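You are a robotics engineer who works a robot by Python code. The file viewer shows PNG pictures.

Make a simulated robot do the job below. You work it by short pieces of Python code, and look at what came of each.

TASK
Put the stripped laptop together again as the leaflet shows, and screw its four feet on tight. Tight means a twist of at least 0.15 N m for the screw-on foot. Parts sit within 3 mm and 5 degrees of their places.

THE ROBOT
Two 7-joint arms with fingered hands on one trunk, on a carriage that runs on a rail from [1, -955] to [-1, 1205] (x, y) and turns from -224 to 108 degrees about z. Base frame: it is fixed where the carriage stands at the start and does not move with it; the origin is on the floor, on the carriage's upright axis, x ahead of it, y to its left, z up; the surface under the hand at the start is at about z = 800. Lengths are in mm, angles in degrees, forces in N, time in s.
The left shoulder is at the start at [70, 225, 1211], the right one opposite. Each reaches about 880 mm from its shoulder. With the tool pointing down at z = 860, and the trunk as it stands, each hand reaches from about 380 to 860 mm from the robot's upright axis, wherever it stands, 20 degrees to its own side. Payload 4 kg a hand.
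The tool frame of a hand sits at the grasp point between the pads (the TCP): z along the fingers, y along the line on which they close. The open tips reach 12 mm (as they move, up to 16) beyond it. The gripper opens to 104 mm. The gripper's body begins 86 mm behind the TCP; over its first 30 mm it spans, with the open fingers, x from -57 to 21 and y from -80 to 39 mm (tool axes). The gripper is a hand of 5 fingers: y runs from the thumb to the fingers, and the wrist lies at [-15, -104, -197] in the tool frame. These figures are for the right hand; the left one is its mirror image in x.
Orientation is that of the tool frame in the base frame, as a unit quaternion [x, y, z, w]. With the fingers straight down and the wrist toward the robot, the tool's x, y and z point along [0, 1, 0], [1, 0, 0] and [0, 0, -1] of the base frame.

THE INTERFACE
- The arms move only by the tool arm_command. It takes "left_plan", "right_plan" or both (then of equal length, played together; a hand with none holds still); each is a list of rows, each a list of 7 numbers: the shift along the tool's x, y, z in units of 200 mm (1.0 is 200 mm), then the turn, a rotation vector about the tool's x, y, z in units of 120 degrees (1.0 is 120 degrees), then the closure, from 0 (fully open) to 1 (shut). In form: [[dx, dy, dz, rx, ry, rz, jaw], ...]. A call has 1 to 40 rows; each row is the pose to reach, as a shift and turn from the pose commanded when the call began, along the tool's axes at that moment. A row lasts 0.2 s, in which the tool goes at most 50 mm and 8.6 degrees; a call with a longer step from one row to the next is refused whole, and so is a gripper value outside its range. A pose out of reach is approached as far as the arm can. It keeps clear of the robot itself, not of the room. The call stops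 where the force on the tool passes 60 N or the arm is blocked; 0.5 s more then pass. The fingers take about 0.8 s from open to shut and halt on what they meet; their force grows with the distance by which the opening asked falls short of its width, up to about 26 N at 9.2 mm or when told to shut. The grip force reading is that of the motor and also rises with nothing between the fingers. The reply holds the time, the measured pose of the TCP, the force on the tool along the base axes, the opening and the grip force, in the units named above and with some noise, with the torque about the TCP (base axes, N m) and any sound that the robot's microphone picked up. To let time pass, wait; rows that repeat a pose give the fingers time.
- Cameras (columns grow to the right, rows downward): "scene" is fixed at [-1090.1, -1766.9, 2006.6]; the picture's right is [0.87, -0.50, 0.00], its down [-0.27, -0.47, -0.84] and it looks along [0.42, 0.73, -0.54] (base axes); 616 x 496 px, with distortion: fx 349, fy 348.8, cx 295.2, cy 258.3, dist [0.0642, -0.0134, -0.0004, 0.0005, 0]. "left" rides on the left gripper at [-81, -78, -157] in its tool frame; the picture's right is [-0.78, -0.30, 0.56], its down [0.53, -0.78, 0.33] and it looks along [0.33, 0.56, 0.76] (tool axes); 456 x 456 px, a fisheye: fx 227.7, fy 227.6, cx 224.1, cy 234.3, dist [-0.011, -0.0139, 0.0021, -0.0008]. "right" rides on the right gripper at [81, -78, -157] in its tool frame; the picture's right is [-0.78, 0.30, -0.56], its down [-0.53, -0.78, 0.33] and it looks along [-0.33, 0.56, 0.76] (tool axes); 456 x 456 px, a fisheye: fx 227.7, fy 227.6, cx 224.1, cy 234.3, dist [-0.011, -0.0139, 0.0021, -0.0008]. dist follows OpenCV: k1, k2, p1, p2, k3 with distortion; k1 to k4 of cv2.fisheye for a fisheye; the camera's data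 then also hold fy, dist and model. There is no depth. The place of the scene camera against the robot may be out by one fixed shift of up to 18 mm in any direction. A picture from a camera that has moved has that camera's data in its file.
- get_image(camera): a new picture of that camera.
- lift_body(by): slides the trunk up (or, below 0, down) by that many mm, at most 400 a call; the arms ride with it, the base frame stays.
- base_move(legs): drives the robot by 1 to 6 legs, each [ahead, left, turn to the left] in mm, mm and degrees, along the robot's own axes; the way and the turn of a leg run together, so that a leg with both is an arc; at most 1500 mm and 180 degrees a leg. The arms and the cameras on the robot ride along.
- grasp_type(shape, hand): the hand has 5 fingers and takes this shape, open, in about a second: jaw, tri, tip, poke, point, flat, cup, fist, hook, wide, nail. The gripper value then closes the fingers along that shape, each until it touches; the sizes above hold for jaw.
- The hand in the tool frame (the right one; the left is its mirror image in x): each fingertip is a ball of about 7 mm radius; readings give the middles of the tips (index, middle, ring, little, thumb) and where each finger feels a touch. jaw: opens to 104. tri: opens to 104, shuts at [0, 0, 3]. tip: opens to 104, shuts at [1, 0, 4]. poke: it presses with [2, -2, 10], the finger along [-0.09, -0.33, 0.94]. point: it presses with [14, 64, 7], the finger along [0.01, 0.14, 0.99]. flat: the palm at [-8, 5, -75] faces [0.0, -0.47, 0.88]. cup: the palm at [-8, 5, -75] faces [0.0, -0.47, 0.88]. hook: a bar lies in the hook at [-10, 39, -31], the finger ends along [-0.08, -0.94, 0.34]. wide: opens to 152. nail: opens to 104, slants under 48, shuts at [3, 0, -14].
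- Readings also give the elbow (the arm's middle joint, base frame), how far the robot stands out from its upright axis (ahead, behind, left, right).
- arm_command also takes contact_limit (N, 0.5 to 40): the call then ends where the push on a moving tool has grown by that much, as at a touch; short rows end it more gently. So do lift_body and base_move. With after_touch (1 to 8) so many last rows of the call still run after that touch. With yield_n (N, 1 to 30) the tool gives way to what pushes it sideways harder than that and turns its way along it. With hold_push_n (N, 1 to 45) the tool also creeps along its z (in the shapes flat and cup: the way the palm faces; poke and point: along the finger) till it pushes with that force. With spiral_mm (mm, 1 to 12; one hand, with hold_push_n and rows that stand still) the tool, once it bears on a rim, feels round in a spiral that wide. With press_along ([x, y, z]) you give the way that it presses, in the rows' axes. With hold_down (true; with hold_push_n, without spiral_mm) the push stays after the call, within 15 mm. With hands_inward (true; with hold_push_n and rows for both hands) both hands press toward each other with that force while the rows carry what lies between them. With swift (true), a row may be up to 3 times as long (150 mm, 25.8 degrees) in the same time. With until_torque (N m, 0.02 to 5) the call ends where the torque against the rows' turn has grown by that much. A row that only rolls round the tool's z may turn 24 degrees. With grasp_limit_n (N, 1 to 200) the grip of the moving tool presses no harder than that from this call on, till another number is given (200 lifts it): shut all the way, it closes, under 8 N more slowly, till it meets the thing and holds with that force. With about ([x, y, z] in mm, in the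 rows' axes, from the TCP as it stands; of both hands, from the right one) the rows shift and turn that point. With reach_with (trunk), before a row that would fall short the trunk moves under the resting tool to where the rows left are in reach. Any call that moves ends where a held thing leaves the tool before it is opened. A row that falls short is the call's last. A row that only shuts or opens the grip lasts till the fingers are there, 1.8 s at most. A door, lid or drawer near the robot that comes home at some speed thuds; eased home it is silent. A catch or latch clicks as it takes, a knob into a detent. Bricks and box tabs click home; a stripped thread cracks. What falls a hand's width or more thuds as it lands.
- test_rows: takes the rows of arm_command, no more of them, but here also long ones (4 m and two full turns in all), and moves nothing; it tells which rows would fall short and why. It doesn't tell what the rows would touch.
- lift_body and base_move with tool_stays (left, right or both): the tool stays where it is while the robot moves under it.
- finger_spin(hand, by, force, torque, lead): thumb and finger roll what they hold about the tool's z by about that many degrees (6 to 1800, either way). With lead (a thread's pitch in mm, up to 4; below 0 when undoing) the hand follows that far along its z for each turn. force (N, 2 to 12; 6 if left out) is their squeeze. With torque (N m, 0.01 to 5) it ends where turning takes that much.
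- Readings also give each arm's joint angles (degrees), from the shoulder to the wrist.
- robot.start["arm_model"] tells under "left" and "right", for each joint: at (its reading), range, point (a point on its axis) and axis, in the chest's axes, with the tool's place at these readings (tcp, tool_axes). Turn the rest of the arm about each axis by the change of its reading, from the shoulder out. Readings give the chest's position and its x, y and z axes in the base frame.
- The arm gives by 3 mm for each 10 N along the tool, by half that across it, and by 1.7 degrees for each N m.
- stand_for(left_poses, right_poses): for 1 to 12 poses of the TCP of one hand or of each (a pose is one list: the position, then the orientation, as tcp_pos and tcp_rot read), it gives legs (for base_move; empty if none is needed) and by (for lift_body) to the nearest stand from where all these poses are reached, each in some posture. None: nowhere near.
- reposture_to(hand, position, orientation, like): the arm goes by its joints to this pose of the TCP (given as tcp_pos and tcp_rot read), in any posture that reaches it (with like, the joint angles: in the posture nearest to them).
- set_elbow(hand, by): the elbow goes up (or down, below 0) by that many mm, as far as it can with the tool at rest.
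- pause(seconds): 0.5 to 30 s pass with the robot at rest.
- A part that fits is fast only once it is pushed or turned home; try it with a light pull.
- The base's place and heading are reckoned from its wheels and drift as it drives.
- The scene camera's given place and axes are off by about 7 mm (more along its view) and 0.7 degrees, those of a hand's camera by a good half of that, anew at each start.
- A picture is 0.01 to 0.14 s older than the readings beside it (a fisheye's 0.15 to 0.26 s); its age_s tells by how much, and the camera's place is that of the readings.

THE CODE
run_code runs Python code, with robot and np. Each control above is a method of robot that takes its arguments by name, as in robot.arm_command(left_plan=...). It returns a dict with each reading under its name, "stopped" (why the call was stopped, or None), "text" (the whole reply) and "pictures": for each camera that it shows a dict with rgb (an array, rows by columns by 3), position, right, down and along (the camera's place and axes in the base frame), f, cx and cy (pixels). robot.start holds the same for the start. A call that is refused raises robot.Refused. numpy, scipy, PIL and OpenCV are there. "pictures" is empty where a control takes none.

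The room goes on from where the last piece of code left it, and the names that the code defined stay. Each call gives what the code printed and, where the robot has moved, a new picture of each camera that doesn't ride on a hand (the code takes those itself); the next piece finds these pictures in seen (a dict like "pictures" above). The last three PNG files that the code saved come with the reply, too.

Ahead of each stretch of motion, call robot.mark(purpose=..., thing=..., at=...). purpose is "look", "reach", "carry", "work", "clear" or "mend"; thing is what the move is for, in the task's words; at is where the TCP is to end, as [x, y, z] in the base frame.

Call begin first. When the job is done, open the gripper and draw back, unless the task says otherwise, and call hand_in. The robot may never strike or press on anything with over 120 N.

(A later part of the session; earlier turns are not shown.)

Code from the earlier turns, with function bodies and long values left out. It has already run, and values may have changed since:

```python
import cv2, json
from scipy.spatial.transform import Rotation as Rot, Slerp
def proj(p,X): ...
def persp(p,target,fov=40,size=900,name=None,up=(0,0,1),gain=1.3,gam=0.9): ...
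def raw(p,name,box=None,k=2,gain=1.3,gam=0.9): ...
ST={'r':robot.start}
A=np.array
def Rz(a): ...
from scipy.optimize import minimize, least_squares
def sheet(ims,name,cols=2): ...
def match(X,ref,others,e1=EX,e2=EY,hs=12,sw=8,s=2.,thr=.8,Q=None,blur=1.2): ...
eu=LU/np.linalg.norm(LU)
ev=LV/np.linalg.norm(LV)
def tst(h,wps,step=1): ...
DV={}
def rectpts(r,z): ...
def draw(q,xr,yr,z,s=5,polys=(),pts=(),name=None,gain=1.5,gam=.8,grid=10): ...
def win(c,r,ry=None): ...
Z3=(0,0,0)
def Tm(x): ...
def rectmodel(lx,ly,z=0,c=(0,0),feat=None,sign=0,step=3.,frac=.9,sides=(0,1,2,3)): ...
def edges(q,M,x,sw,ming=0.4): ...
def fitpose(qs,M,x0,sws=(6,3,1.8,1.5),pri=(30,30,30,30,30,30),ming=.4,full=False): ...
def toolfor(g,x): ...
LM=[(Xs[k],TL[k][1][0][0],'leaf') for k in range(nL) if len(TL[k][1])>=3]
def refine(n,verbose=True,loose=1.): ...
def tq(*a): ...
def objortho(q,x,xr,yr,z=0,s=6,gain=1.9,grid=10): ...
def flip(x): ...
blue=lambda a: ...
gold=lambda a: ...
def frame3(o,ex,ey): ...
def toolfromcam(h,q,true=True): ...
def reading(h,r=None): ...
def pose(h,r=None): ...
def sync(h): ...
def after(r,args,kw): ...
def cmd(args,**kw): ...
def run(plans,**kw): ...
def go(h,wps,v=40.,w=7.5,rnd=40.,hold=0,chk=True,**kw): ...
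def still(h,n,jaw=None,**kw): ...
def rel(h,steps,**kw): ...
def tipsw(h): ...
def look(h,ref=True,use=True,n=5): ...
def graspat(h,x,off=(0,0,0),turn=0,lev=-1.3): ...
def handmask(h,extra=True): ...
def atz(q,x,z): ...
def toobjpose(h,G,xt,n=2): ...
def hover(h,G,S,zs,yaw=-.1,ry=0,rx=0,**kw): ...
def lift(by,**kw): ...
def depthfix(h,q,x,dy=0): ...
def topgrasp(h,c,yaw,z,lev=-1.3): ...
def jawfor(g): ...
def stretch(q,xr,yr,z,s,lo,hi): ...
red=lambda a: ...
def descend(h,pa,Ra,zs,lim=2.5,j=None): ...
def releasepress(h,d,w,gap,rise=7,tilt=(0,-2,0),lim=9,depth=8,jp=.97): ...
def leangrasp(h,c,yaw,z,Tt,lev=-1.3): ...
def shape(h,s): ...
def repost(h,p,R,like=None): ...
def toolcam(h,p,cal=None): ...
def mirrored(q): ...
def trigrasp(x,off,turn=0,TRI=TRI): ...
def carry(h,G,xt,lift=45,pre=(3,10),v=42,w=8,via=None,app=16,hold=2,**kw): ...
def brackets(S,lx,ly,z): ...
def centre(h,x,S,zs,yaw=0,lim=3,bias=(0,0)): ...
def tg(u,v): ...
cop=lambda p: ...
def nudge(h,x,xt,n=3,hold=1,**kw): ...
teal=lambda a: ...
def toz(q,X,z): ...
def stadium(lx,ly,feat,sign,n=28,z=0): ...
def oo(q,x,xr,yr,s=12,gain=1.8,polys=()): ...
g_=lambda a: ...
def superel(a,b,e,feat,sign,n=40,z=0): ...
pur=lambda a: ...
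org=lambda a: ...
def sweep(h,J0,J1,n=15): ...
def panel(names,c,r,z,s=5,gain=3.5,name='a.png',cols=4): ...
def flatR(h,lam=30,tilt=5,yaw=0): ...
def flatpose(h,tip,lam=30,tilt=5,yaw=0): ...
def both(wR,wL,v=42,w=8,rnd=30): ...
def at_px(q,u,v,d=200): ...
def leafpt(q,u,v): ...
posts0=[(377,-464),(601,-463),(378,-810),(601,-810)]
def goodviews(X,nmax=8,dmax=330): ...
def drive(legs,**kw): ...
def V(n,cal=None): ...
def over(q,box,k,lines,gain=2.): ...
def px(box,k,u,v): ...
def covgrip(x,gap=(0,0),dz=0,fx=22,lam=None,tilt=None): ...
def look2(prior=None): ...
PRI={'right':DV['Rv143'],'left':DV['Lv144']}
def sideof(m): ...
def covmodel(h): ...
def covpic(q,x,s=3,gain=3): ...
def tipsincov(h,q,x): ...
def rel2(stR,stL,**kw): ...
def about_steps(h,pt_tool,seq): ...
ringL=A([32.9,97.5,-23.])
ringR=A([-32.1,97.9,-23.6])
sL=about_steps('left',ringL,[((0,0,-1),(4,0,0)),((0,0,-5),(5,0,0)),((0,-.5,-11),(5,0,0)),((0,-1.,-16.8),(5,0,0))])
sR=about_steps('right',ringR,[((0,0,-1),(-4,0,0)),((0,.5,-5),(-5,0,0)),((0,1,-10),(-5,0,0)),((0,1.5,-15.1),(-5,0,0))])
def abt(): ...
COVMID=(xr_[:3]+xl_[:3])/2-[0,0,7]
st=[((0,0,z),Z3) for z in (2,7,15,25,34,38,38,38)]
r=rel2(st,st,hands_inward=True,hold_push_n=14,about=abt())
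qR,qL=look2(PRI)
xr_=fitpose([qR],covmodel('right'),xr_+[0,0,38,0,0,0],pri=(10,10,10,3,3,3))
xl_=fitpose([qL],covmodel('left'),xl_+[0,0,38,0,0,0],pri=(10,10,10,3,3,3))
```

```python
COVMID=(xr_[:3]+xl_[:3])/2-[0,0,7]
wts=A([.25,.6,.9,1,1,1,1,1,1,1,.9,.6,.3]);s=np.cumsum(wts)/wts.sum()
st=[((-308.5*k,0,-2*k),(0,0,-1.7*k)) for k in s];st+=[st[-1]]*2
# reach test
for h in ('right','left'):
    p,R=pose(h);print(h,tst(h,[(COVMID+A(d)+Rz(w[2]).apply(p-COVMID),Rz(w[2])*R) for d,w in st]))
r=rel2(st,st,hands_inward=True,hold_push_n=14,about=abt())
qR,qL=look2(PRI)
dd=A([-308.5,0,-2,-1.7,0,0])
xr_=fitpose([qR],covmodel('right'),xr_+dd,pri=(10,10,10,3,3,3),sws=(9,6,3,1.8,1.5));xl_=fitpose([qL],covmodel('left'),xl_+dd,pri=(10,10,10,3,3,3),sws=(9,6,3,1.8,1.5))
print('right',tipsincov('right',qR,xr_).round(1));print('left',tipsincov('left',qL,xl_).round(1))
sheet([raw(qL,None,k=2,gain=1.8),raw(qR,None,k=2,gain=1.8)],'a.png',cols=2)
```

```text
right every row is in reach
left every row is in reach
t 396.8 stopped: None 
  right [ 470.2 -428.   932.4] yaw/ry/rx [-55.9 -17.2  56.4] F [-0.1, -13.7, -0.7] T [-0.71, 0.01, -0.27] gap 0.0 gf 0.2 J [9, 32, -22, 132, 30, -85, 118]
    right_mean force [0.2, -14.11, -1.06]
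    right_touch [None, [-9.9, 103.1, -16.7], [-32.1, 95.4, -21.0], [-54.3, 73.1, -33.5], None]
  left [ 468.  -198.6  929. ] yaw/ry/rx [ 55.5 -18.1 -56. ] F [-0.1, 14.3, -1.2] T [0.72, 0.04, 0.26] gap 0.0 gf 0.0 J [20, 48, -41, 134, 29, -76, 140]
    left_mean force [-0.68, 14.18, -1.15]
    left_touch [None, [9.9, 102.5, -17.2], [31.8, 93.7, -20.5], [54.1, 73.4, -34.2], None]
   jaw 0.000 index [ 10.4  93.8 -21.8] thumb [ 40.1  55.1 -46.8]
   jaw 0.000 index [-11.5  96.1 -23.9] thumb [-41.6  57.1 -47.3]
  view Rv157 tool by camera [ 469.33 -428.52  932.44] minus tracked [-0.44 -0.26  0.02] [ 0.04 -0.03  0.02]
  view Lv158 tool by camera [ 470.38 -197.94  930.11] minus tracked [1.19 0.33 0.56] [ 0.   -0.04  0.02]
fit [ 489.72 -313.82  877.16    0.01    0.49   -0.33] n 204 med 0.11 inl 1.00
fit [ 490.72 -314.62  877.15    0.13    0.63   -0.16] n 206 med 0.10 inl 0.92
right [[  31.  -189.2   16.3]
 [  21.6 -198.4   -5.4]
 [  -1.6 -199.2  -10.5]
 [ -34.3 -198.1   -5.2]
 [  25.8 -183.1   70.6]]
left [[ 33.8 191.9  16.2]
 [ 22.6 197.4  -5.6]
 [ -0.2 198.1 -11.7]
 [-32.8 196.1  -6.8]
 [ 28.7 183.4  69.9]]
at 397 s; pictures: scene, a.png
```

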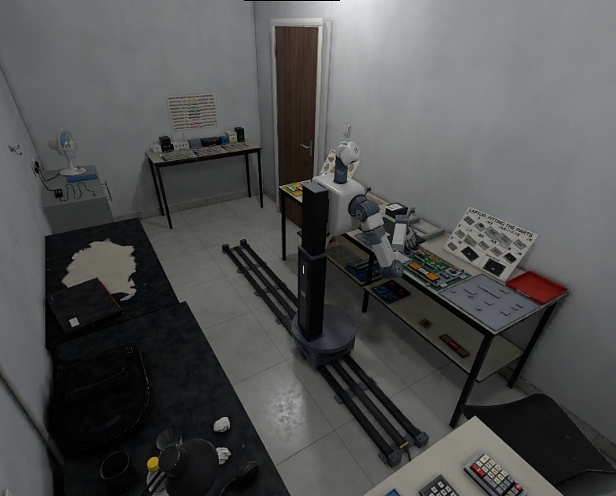

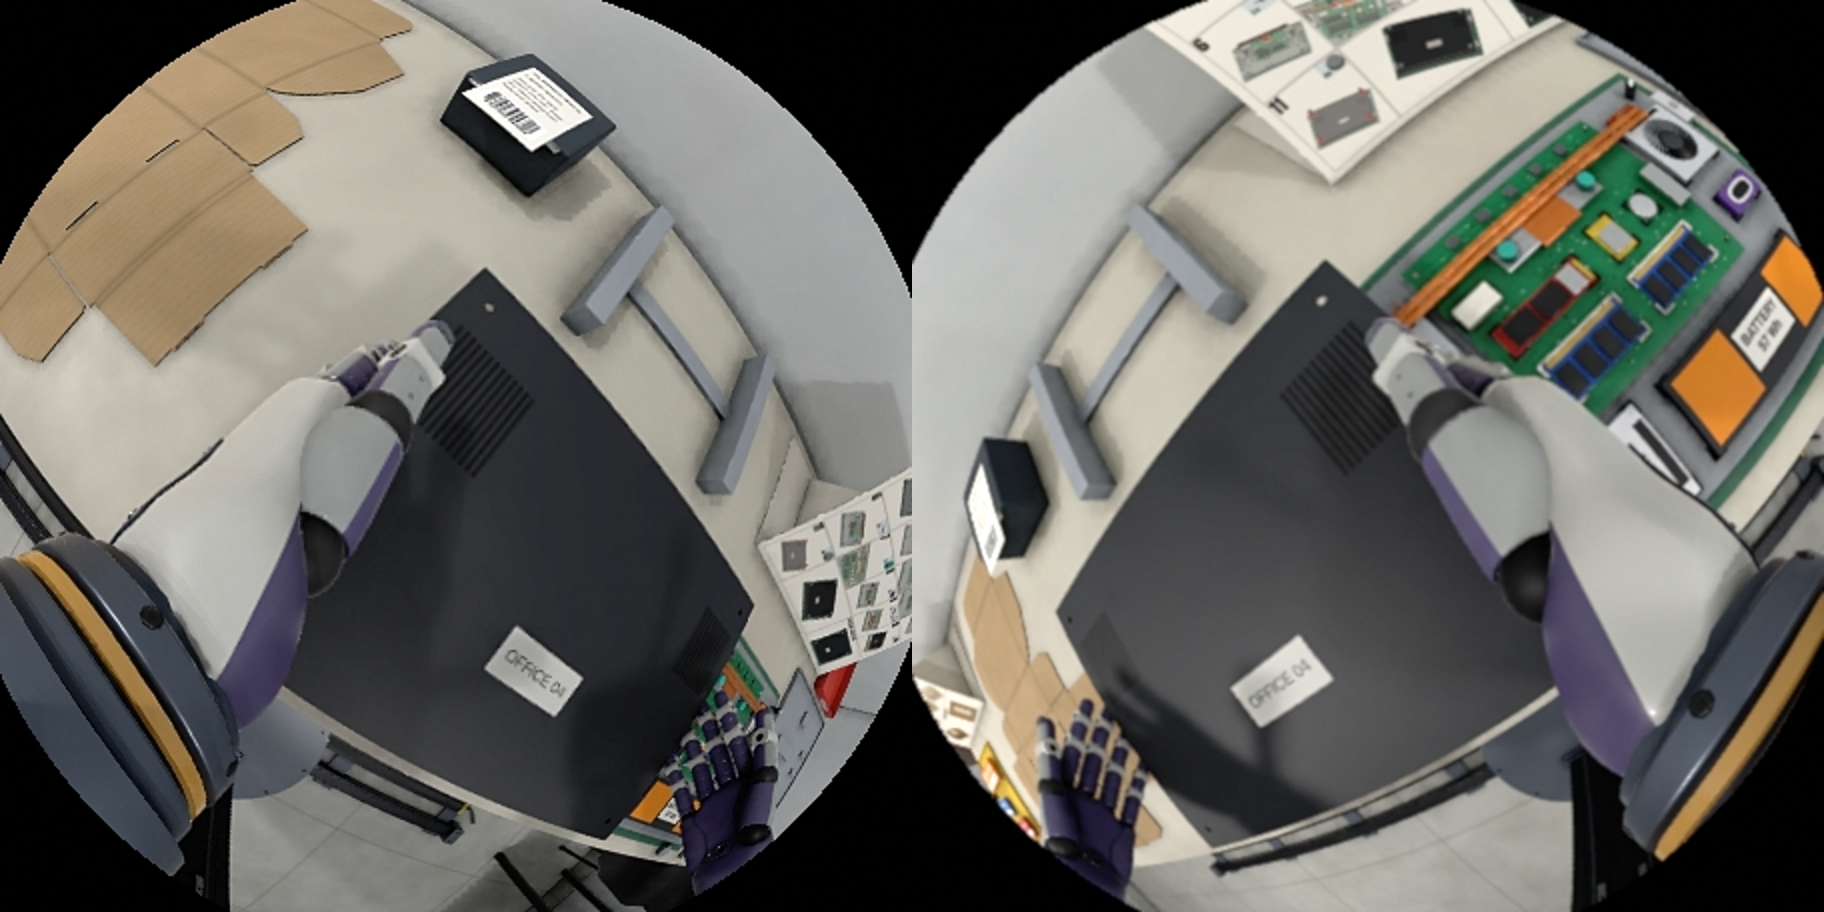

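```python
print(ST['r']['robot x, y, heading'],ST['r']['chest position'])
r=drive([[7.1,-322,0]])
qR,qL=look2(PRI)
dd=np.zeros(6);dd[1]=reading('right')[0][1]+428.
xr_=fitpose([qR],covmodel('right'),xr_+dd,pri=(10,10,10,3,3,3),sws=(9,6,3,1.8,1.5));xl_=fitpose([qL],covmodel('left'),xl_+dd,pri=(10,10,10,3,3,3),sws=(9,6,3,1.8,1.5))
print('right',tipsincov('right',qR,xr_).round(1));print('left',tipsincov('left',qL,xl_).round(1))
sheet([raw(qL,None,k=2,gain=1.8),raw(qR,None,k=2,gain=1.8)],'a.png',cols=2)
```

```text
[-3.5, -306.8, -1.3] [0.7, -306.4, 1219.9]
t 399.5 stopped: None 
  left [ 470.2 -500.9  928.9] yaw/ry/rx [ 55.9 -18.7 -55.7] F [0.3, 16.2, -1.4] T [0.82, 0.01, 0.25] gap 0.0 gf 0.1 J [21, 48, -41, 134, 30, -76, 140]
    left_touch [None, [10.3, 104.2, -17.0], [31.9, 95.8, -21.6], [55.5, 72.2, -36.1], None]
  right [ 470.9 -733.9  931.5] yaw/ry/rx [-55.6 -16.5  56.4] F [0.6, -16.1, -0.9] T [-0.85, 0.0, -0.21] gap 0.0 gf 0.0 J [10, 32, -22, 132, 30, -85, 118]
    right_touch [None, [-10.4, 101.9, -14.9], [-32.3, 81.7, -27.2], [-53.9, 68.6, -34.7], None]
['robot x, y, heading: [-0.8, -615.5, -0.8]', 'chest position: [0.5, -613.6, 1218.5]', 'chest axes: [[0.9999, -0.0115, -0.0003], [0.0115, 0.9999, -0.0004], [0.0003, 0.0004, 1.0]]']
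  view Rv159 tool by camera [ 470.28 -734.08  931.27] minus tracked [-0.31 -0.09 -0.11] [-0.01 -0.07 -0.03]
  view Lv160 tool by camera [ 469.21 -501.41  930.01] minus tracked [-0.56 -0.46  0.55] [-0.08 -0.01 -0.04]
fit [ 489.82 -616.34  875.64    0.55   -0.77   -0.24] n 204 med 0.11 inl 1.00
fit [ 490.74 -616.75  876.91    0.74   -0.57   -0.19] n 211 med 0.11 inl 0.91
right [[  31.2 -192.1   16.5]
 [  21.1 -198.9   -4.8]
 [  -1.6 -199.   -10.7]
 [ -35.5 -198.    -3.4]
 [  27.3 -185.7   70.8]]
left [[ 34.2 190.7  15.7]
 [ 22.8 196.4  -6. ]
 [ -0.2 197.1 -11. ]
 [-33.6 195.5  -5.2]
 [ 30.3 182.2  69.4]]
at 400 s; pictures: scene, a.png
```

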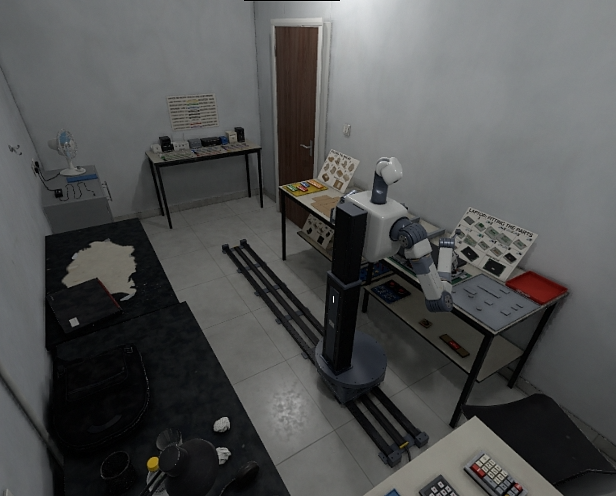

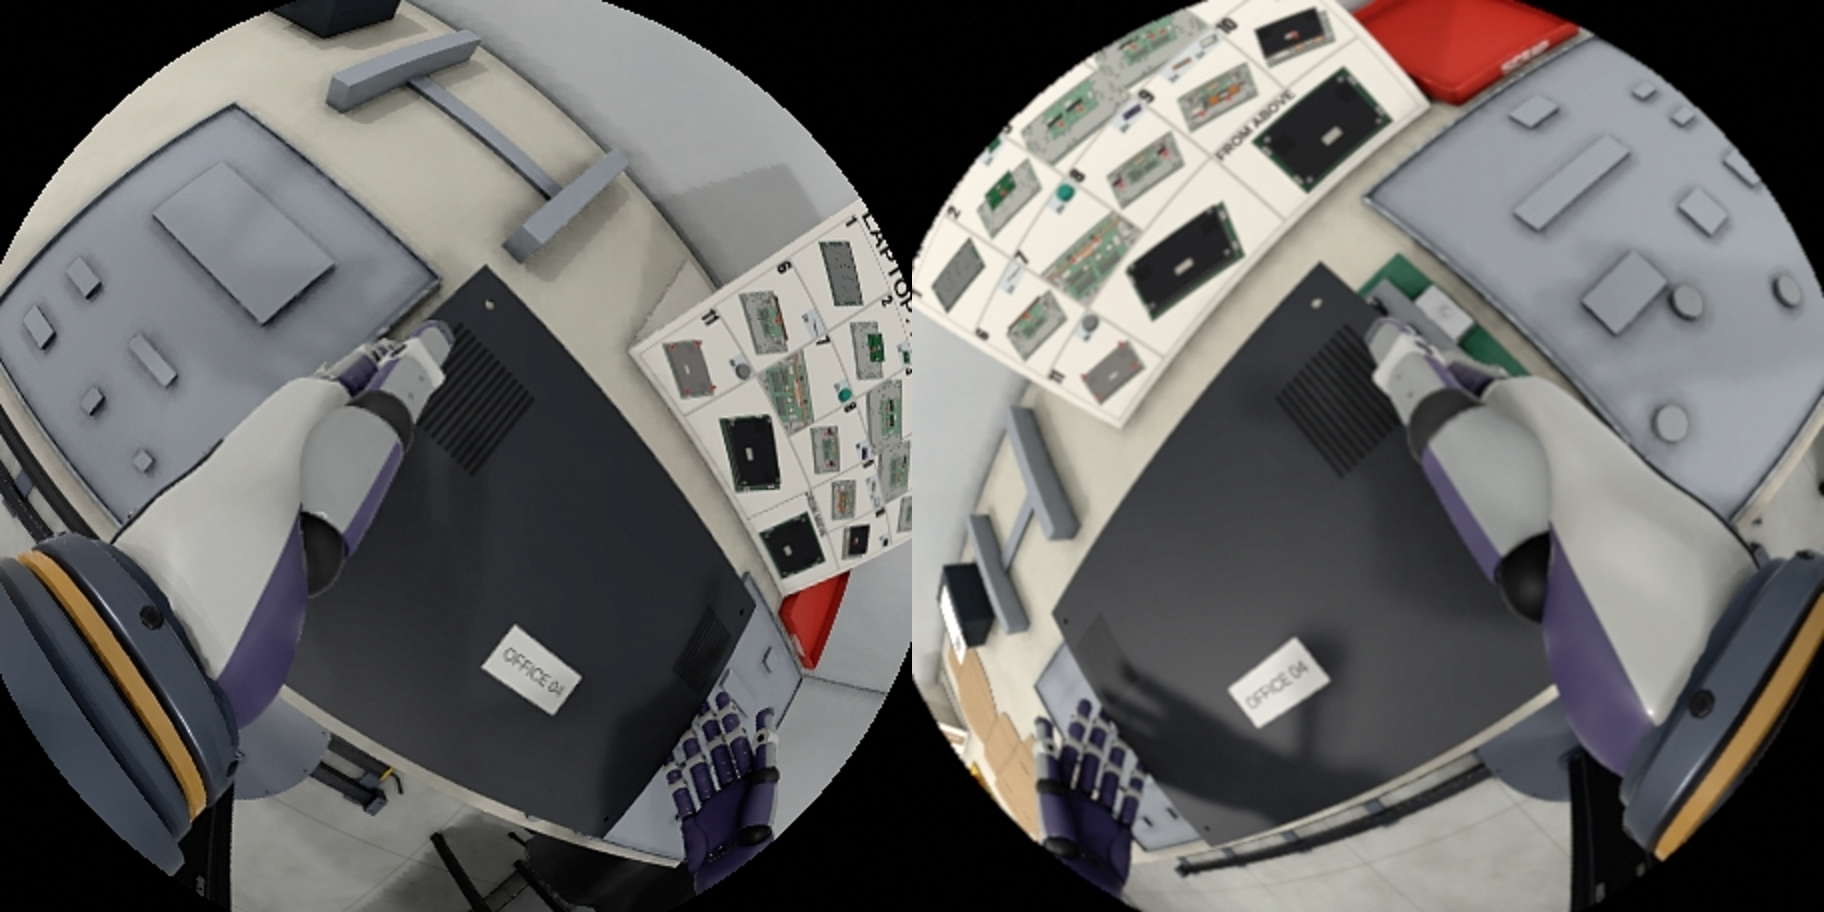

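```python
for n in (qR['name'],qL['name']): refine(n,loose=6)
print(qR['name'],qL['name'],V(qR['name'])['position'],V(qL['name'])['position'])
refsR=['Rv143','Rv128','Rv129','Rv130','Rv79','Rv78','Rv46','Rv36','Rv40',qR['name']]
panel(['Rv143','Rv128','Rv130','Rv79','Rv75','Rv36','Lv23',qR['name']],(610,-850),55,805,s=4,gain=1.8,name='a.png')
panel(['Lv144','Lv140','Rv97','Rv67','Rv56','Rv120','Lv146',qL['name']],(600,-420),55,805,s=4,gain=1.8,name='b.png')
```

```text
refine Rv159 [-0.17 -0.2  -0.02 -0.68  1.15 -0.86] n 39 base 2 med 0.25 base med 0.19
refine Lv160 [ 0.47  0.34 -0.08  0.66 -3.15  0.7 ] n 42 base 0 med 0.18 base med None
Rv159 Lv160 [ 451.69 -799.47 1098.32] [ 441.79 -431.29 1108.55]
at 400 s; pictures: a.png, b.png
```

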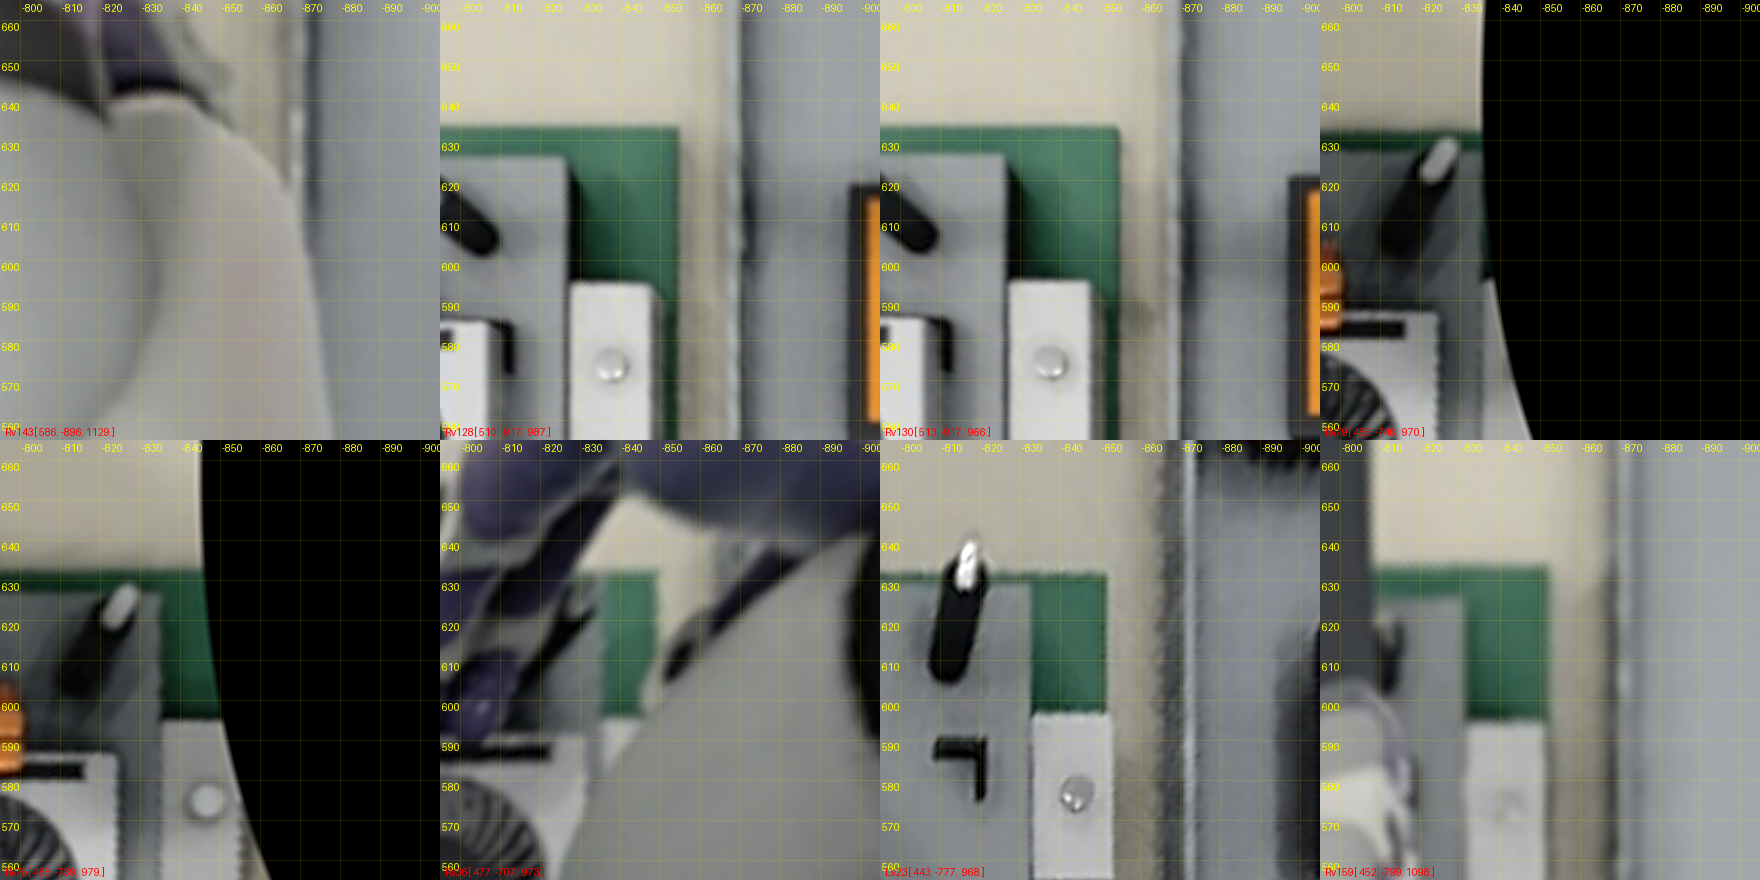

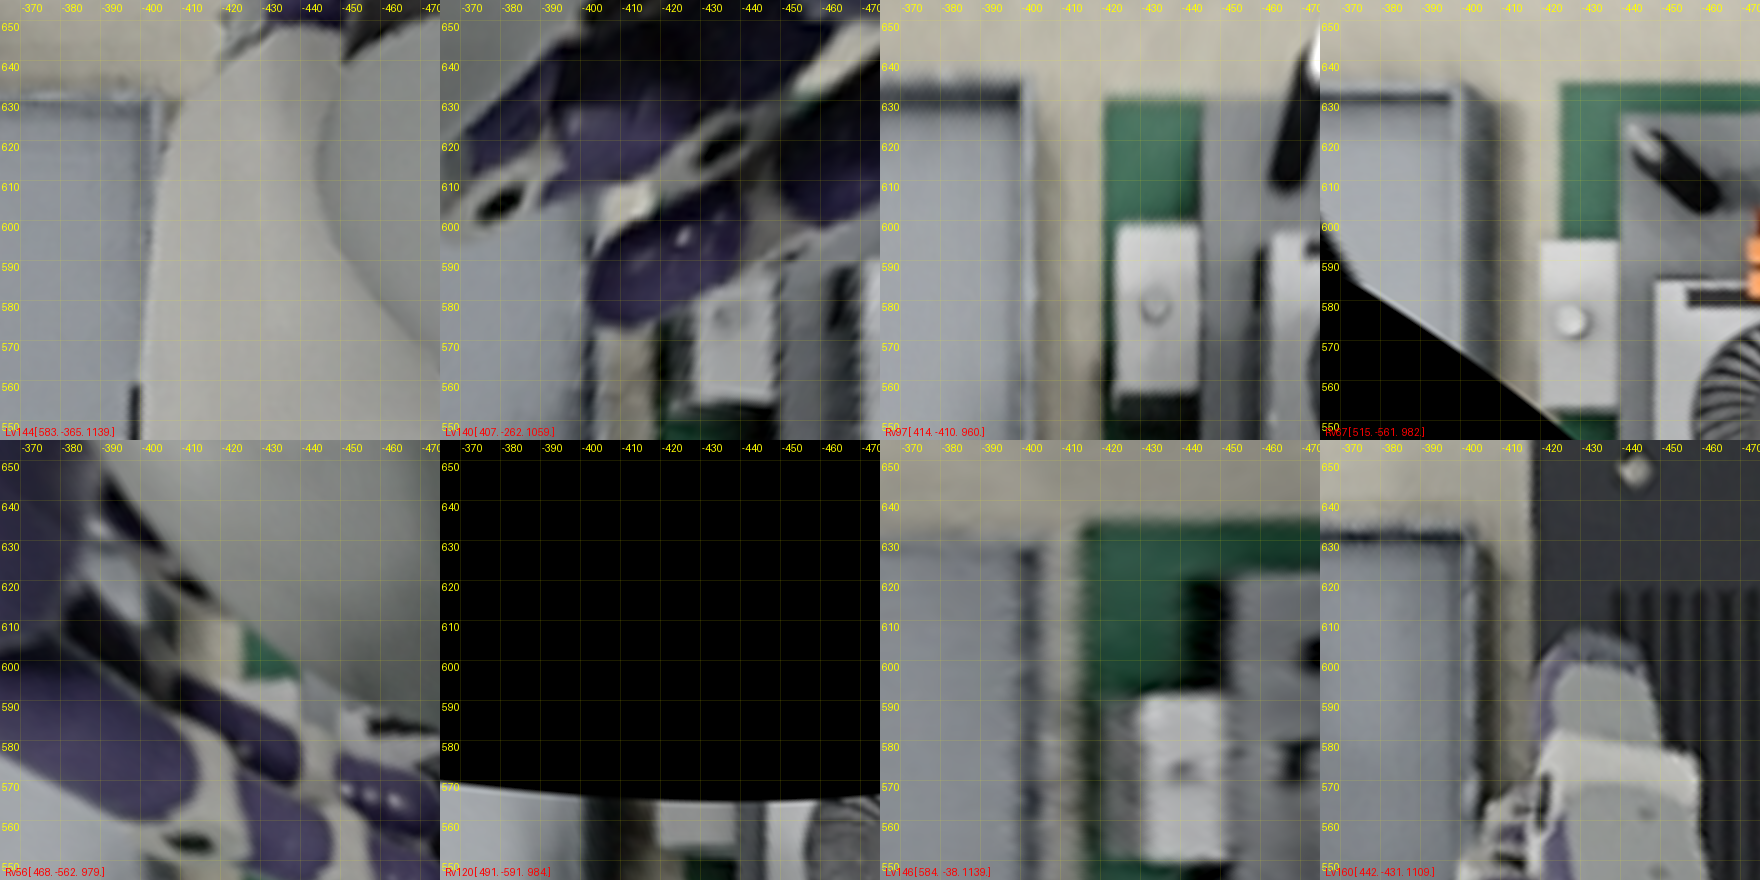

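```python
wh=lambda a:a[...,0]*.8+a[...,2]*.2     # red channel: green mat is dark in it
Mc=rectmodel(40,20,feat=wh,sign=1,step=2,frac=.8)
for nm,vs_,c0 in [('BR',['Rv128','Rv129','Rv130','Lv23','Rv75','Lv22','Lv24'],(571,-840,810.5)),('BL',['Rv97','Rv93','Rv91','Rv67','Rv65','Rv70','Rv99'],(571,-434,810.5))]:
    print(nm);xx=fitpose([V(n) for n in vs_],Mc,(*c0,0,0,0),pri=(5,5,3,.3,.01,.01),sws=(3,2,1.5))
    globals()['xcl'+nm]=xx
    ims=[oo(V(n),xx,(-30,75),(-30,45) if nm=='BR' else (-45,30),s=5,gain=1.6,polys=[rectpts((0,0,0,40,20),0)]) for n in vs_]
    sheet(ims,'a.png' if nm=='BR' else 'b.png',cols=4)
panel(['Rv79','Rv130','Rv78','Rv75','Rv128','Lv23','Rv37','Lv24'],posts0[3],22,838,s=10,gain=2.2,name='c.png')
```

```text
BR
fit [ 571.02 -840.53  811.04    0.01   -0.     -0.  ] n 319 med 0.31 inl 0.60
BL
fit [ 571.97 -433.23  810.49    0.05   -0.     -0.  ] n 333 med 0.20 inl 0.89
at 400 s; pictures: a.png, b.png, c.png
```

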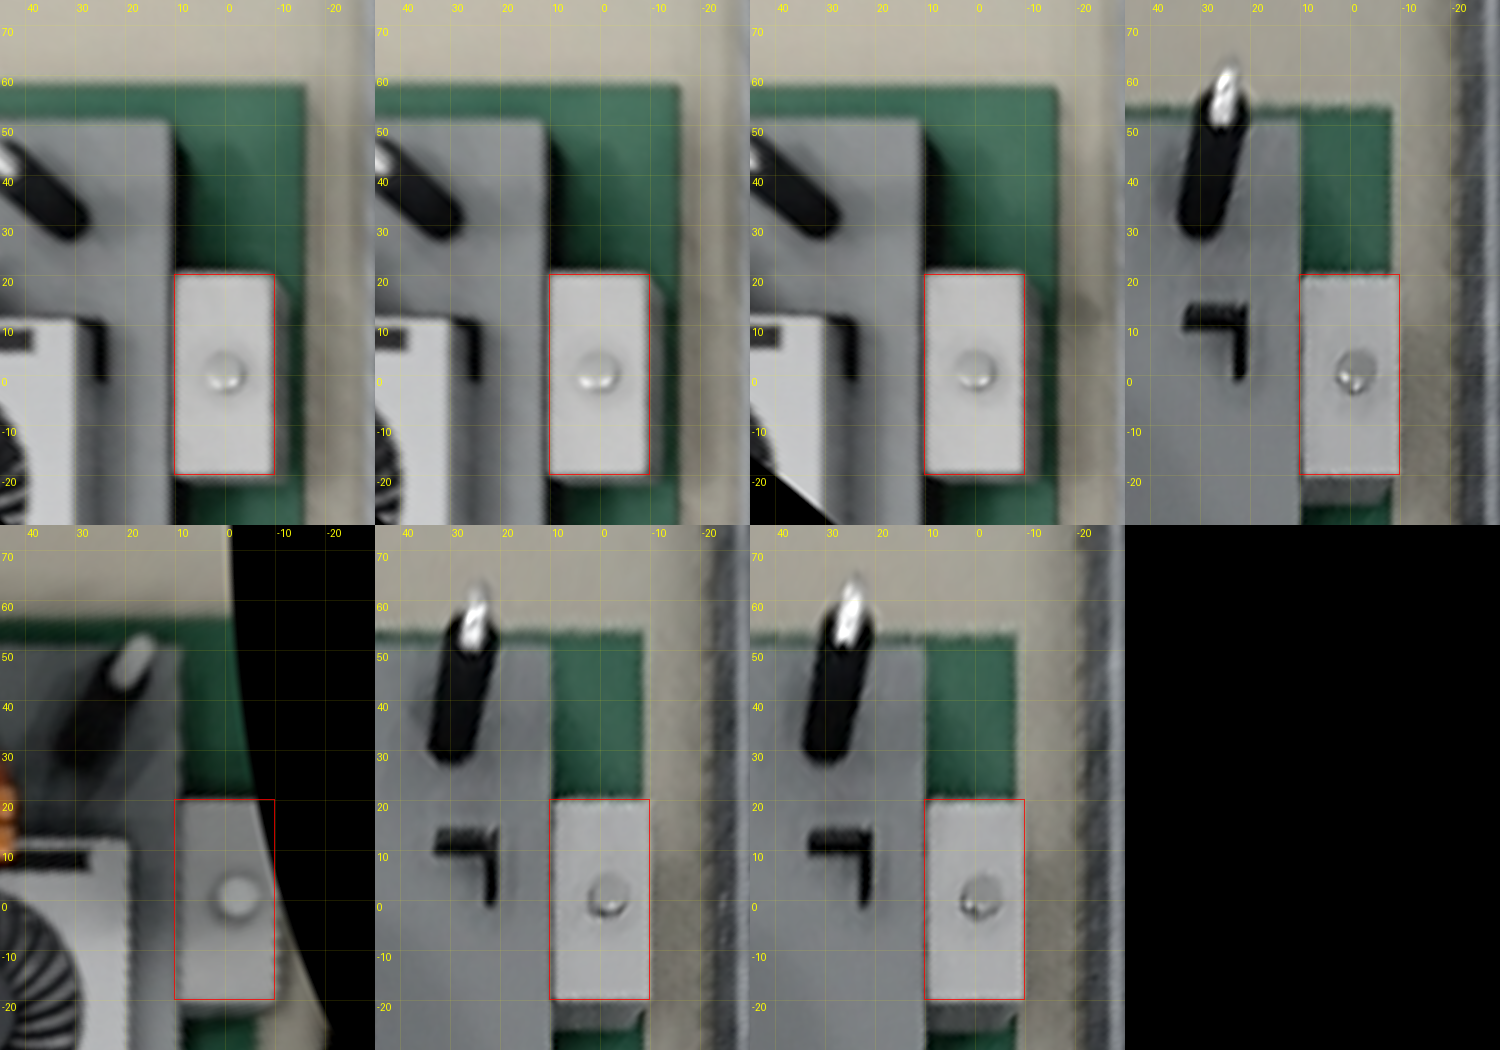

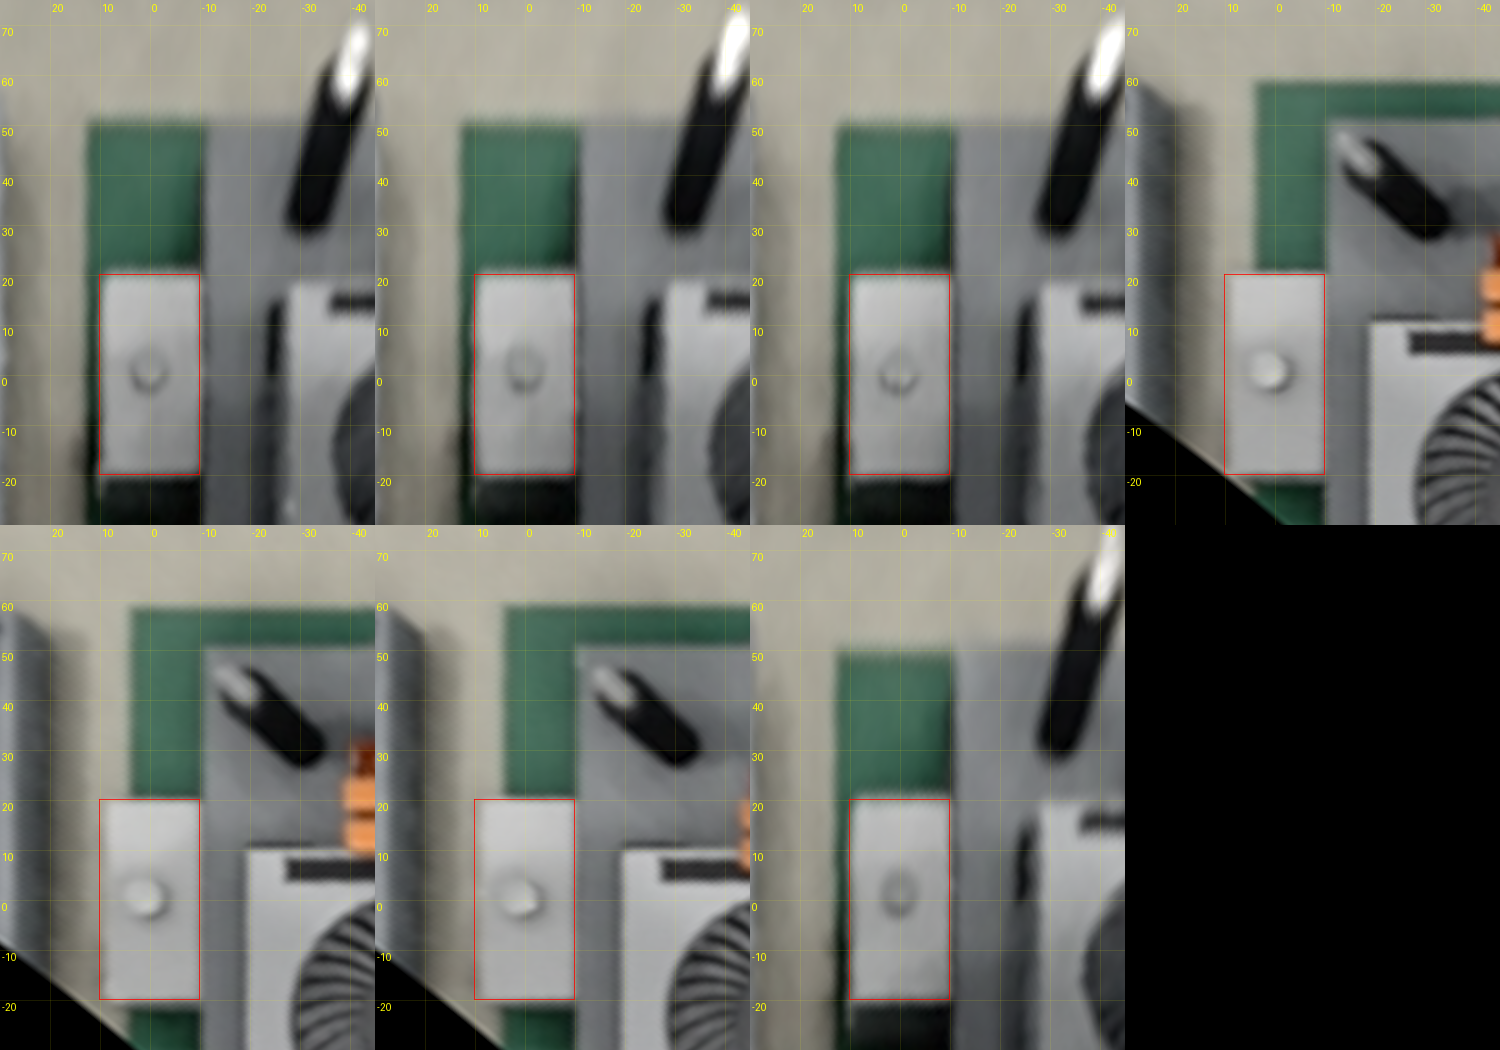

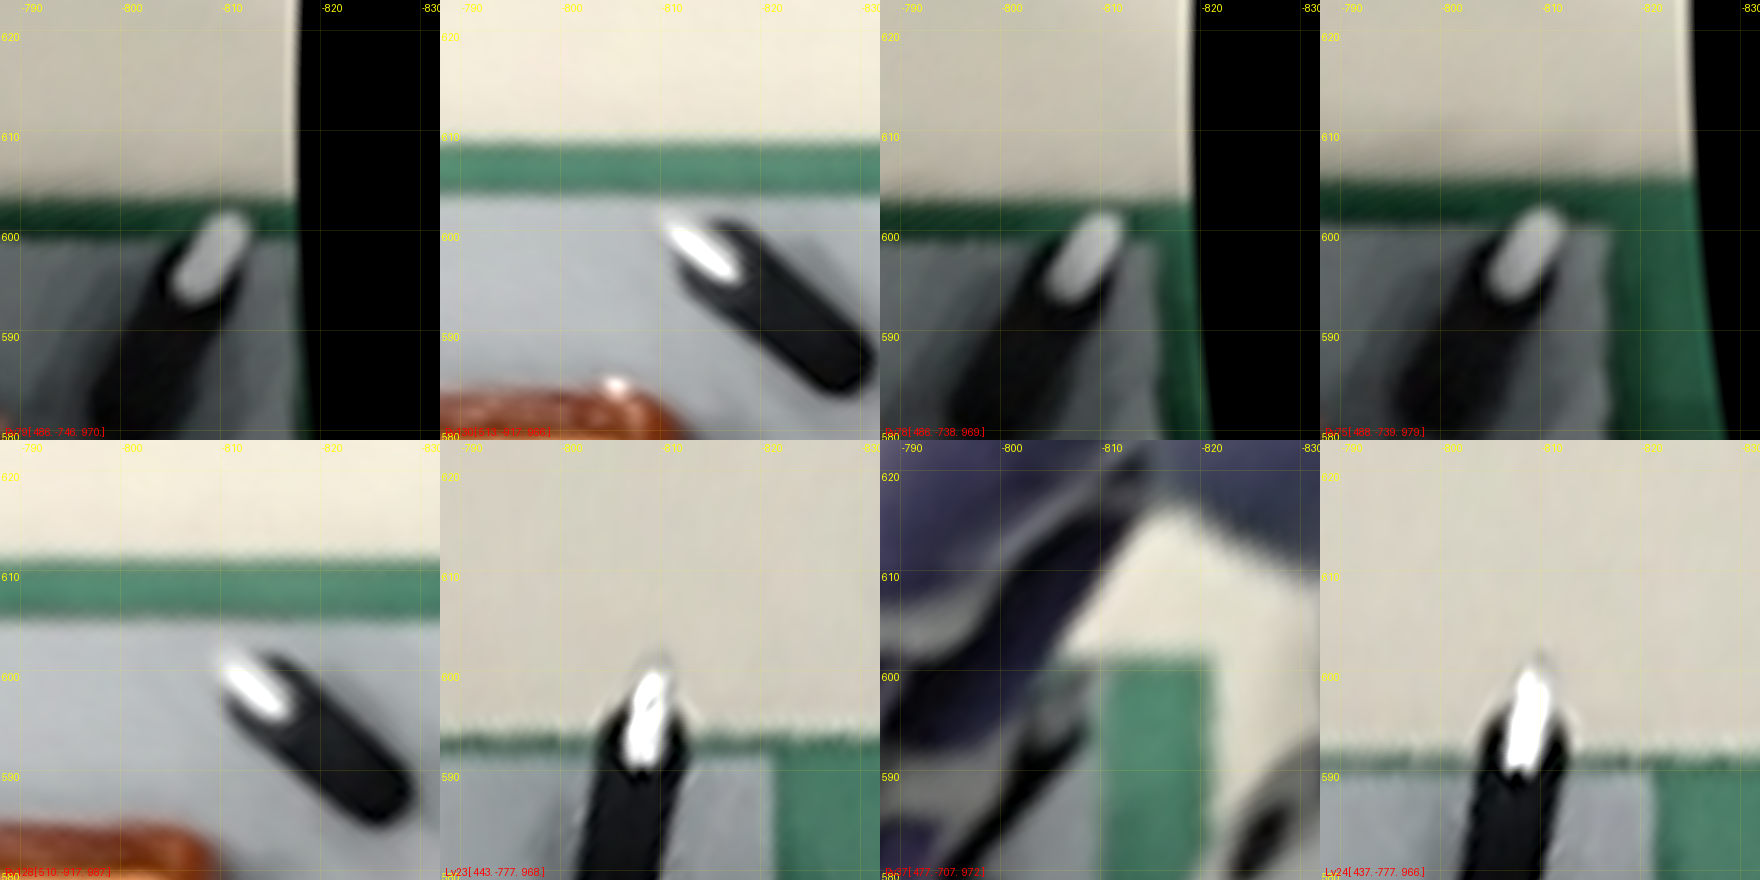

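```python
def lmobs(n):
    Q={m:V(m) for m in ('LA','LD','L1','LC','R1','R2',n)};obs=[]
    for X,o,kind in LM:
        if kind!='leaf': continue
        u=proj(Q[n],X)
        if cv2.pointPolygonTest(Q[n]['mask'],(float(u[0]),float(u[1])),True)>-6: continue
        ob=match(X,'LA',[n],eu,ev,hs=18,sw=6,s=1.5,Q=Q,thr=.9,blur=1.8)
        if ob: obs.append((X,ob[1][1]))
    return A([o[0] for o in obs]),A([o[1] for o in obs])
def seg(a,b,nrm,feat,sign,step=2.):
    a,b=A(a,float),A(b,float);L=np.linalg.norm(b-a);t=(b-a)/L
    return [(a+s*t,A(nrm,float),t,feat,sign) for s in np.arange(0,L+.01,step)]
def staticM(h):
    if h=='right':
        return seg((636.3,-840,801),(636.3,-850,801),(1,0,0),wh,-1)+seg((600,-852.7,801),(633,-852.7,801),(0,-1,0),wh,-1)+seg((591.7,-837,810.8),(591.7,-848,810.8),(1,0,0),wh,1,1.5)
    return seg((636.3,-434,801),(636.3,-424,801),(1,0,0),wh,-1)+seg((600,-421.3,801),(633,-421.3,801),(0,1,0),wh,-1)+seg((592.3,-437,810.6),(592.3,-426,810.6),(1,0,0),wh,1,1.5)
def joint(nR,nL,x0,stat=('right','left'),sws=(4,2.5,1.8)):
    names={'right':nR,'left':nL};L={h:lmobs(n) for h,n in names.items()};x=A(x0,float)
    for sw in sws:
        E={}
        for h,n in names.items():
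            q=V(n);ec=edges(q,covmodel(h),x,sw);es=edges(q,staticM(h),np.zeros(6),sw) if h in stat else []
            E[h]=[[A([a[k] for a in e]) for k in range(3)] if len(e) else None for e in (ec,es)]
        def parts(v):
            p,R=Tm(v[12:]);out={}
            for i,(h,n) in enumerate(names.items()):
                DV[n]=v[6*i:6*i+6];q=V(n);ec,es=E[h]
                out[h,'lm']=(proj(q,L[h][0])-L[h][1]).ravel()
                out[h,'cov']=((proj(q,p+R.apply(ec[0]))-ec[1])*ec[2]).sum(1)
                if es: out[h,'stat']=((proj(q,es[0])-es[1])*es[2]).sum(1)
            return out
        Wt={'lm':1.,'cov':.6,'stat':1.}
        def f(v):
            o=[]
            for (h,k),e in parts(v).items():
                e=e/.3;o.append(Wt[k]*np.sign(e)*np.sqrt(np.log1p(e*e)))
            return np.r_[np.concatenate(o),v[:12]/np.tile([.5]*3+[4.]*3,2)]
        v=least_squares(f,np.r_[DV[nR],DV[nL],x]).x;o=parts(v);x=v[12:]
    print({k:(len(e),np.median(np.abs(e)).round(2)) for k,e in o.items()})
    print('DV',DV[nR].round(2),DV[nL].round(2));print('cover',x.round(2));return x
xcv=joint('Rv159','Lv160',(xr_+xl_)/2,stat=('right',))
```

```text
{('right', 'lm'): (74, np.float64(0.13)), ('right', 'cov'): (204, np.float64(0.1)), ('right', 'stat'): (31, np.float64(0.06)), ('left', 'lm'): (84, np.float64(0.15)), ('left', 'cov'): (211, np.float64(0.11))}
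DV [-0.06 -0.16 -0.07 -0.86  0.58 -0.99] [ 0.35  0.23 -0.1  -0.88 -2.54  0.67]
cover [ 489.63 -614.1   876.84    0.62   -0.52   -0.21]
at 400 s; pictures: none, as the robot has not moved
```

```python
def covmove(x,xt,prof,hold=2,push=14,**kw):
    global COVMID
    po,Ro=Tm(x);pt,Rt=Tm(xt);w=np.degrees((Rt*Ro.inv()).as_rotvec());d=pt-po
    COVMID=po.copy()
    st=[((d[0]*a,d[1]*a,d[2]*b),w*a) for a,b in prof];st+=[st[-1]]*hold
    return rel2(st,st,hands_inward=True,hold_push_n=push,about=abt(),**kw)
xT=A([490.7,-637,833.5,-.06,0,0])
r=covmove(xcv,xT+[0,0,12.5,0,0,0],[(.15,.08),(.5,.3),(.85,.6),(1,.85),(1,1)])
PRI={'right':DV['Rv159'].copy(),'left':DV['Lv160'].copy()}
qR,qL=look2(PRI)
x0=xT+[0,0,12.5,0,0,0]
xr_=fitpose([qR],covmodel('right'),x0,pri=(10,10,10,3,3,3));xl_=fitpose([qL],covmodel('left'),x0,pri=(10,10,10,3,3,3))
xcv=joint(qR['name'],qL['name'],(xr_+xl_)/2)
def statpic(n,h):
    M=staticM(h);c=(610,-838) if h=='right' else (610,-436)
    return draw(V(n),*win(c,45),803,s=9,gain=2,pts=[m[0] for m in M[::2]])
sheet([statpic(qL['name'],'left'),statpic(qR['name'],'right')],'a.png')
sheet([raw(qL,None,k=2,gain=1.8),raw(qR,None,k=2,gain=1.8)],'b.png',cols=2)
```

```text
t 401.8 stopped: None 
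  right [ 470.4 -756.1  899.8] yaw/ry/rx [-56.6 -17.2  56.3] F [0.2, -15.5, -1.4] T [-0.85, 0.09, -0.3] gap 0.0 gf 0.0 J [4, 34, -19, 129, 30, -78, 116]
    right_mean force [0.16, -14.88, -1.36]
    right_touch [None, [-10.0, 102.4, -15.8], [-31.5, 93.7, -19.7], [-55.2, 72.2, -34.3], None]
  left [ 469.6 -524.2  899.7] yaw/ry/rx [ 55.9 -17.8 -55.8] F [-0.6, 15.5, -1.3] T [0.83, -0.07, 0.28] gap 0.0 gf 0.1 J [20, 43, -44, 130, 25, -75, 139]
    left_mean force [-0.08, 14.78, -1.34]
    left_touch [None, [10.2, 101.8, -19.0], [31.1, 94.2, -20.7], [53.8, 73.0, -34.4], None]
   jaw 0.000 index [ 11.9  96.5 -24.8] thumb [ 40.1  55.1 -46.8]
   jaw 0.000 index [-11.5  96.1 -23.9] thumb [-41.6  57.1 -47.3]
  view Rv161 tool by camera [ 470.43 -755.18  900.89] minus tracked [0.01 0.46 0.55] [ 0.08 -0.01  0.09]
  view Lv162 tool by camera [ 470.93 -524.51  900.11] minus tracked [ 0.66 -0.15  0.2 ] [ 0.02 -0.    0.07]
fit [ 489.56 -637.16  847.58    0.23    0.03    0.54] n 204 med 0.09 inl 1.00
fit [ 490.43 -638.45  845.23    0.2    -0.04    0.28] n 211 med 0.11 inl 0.91
{('right', 'lm'): (68, np.float64(0.13)), ('right', 'cov'): (204, np.float64(0.09)), ('right', 'stat'): (31, np.float64(0.07)), ('left', 'lm'): (70, np.float64(0.16)), ('left', 'cov'): (211, np.float64(0.12)), ('left', 'stat'): (31, np.float64(0.08))}
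DV [-0.4  -0.38 -0.11 -0.48  1.3  -0.85] [ 0.61  0.21 -0.2  -0.38 -3.09  0.26]
cover [ 489.83 -638.76  846.35    0.06    0.12    0.14]
at 402 s; pictures: scene, a.png, b.png
```

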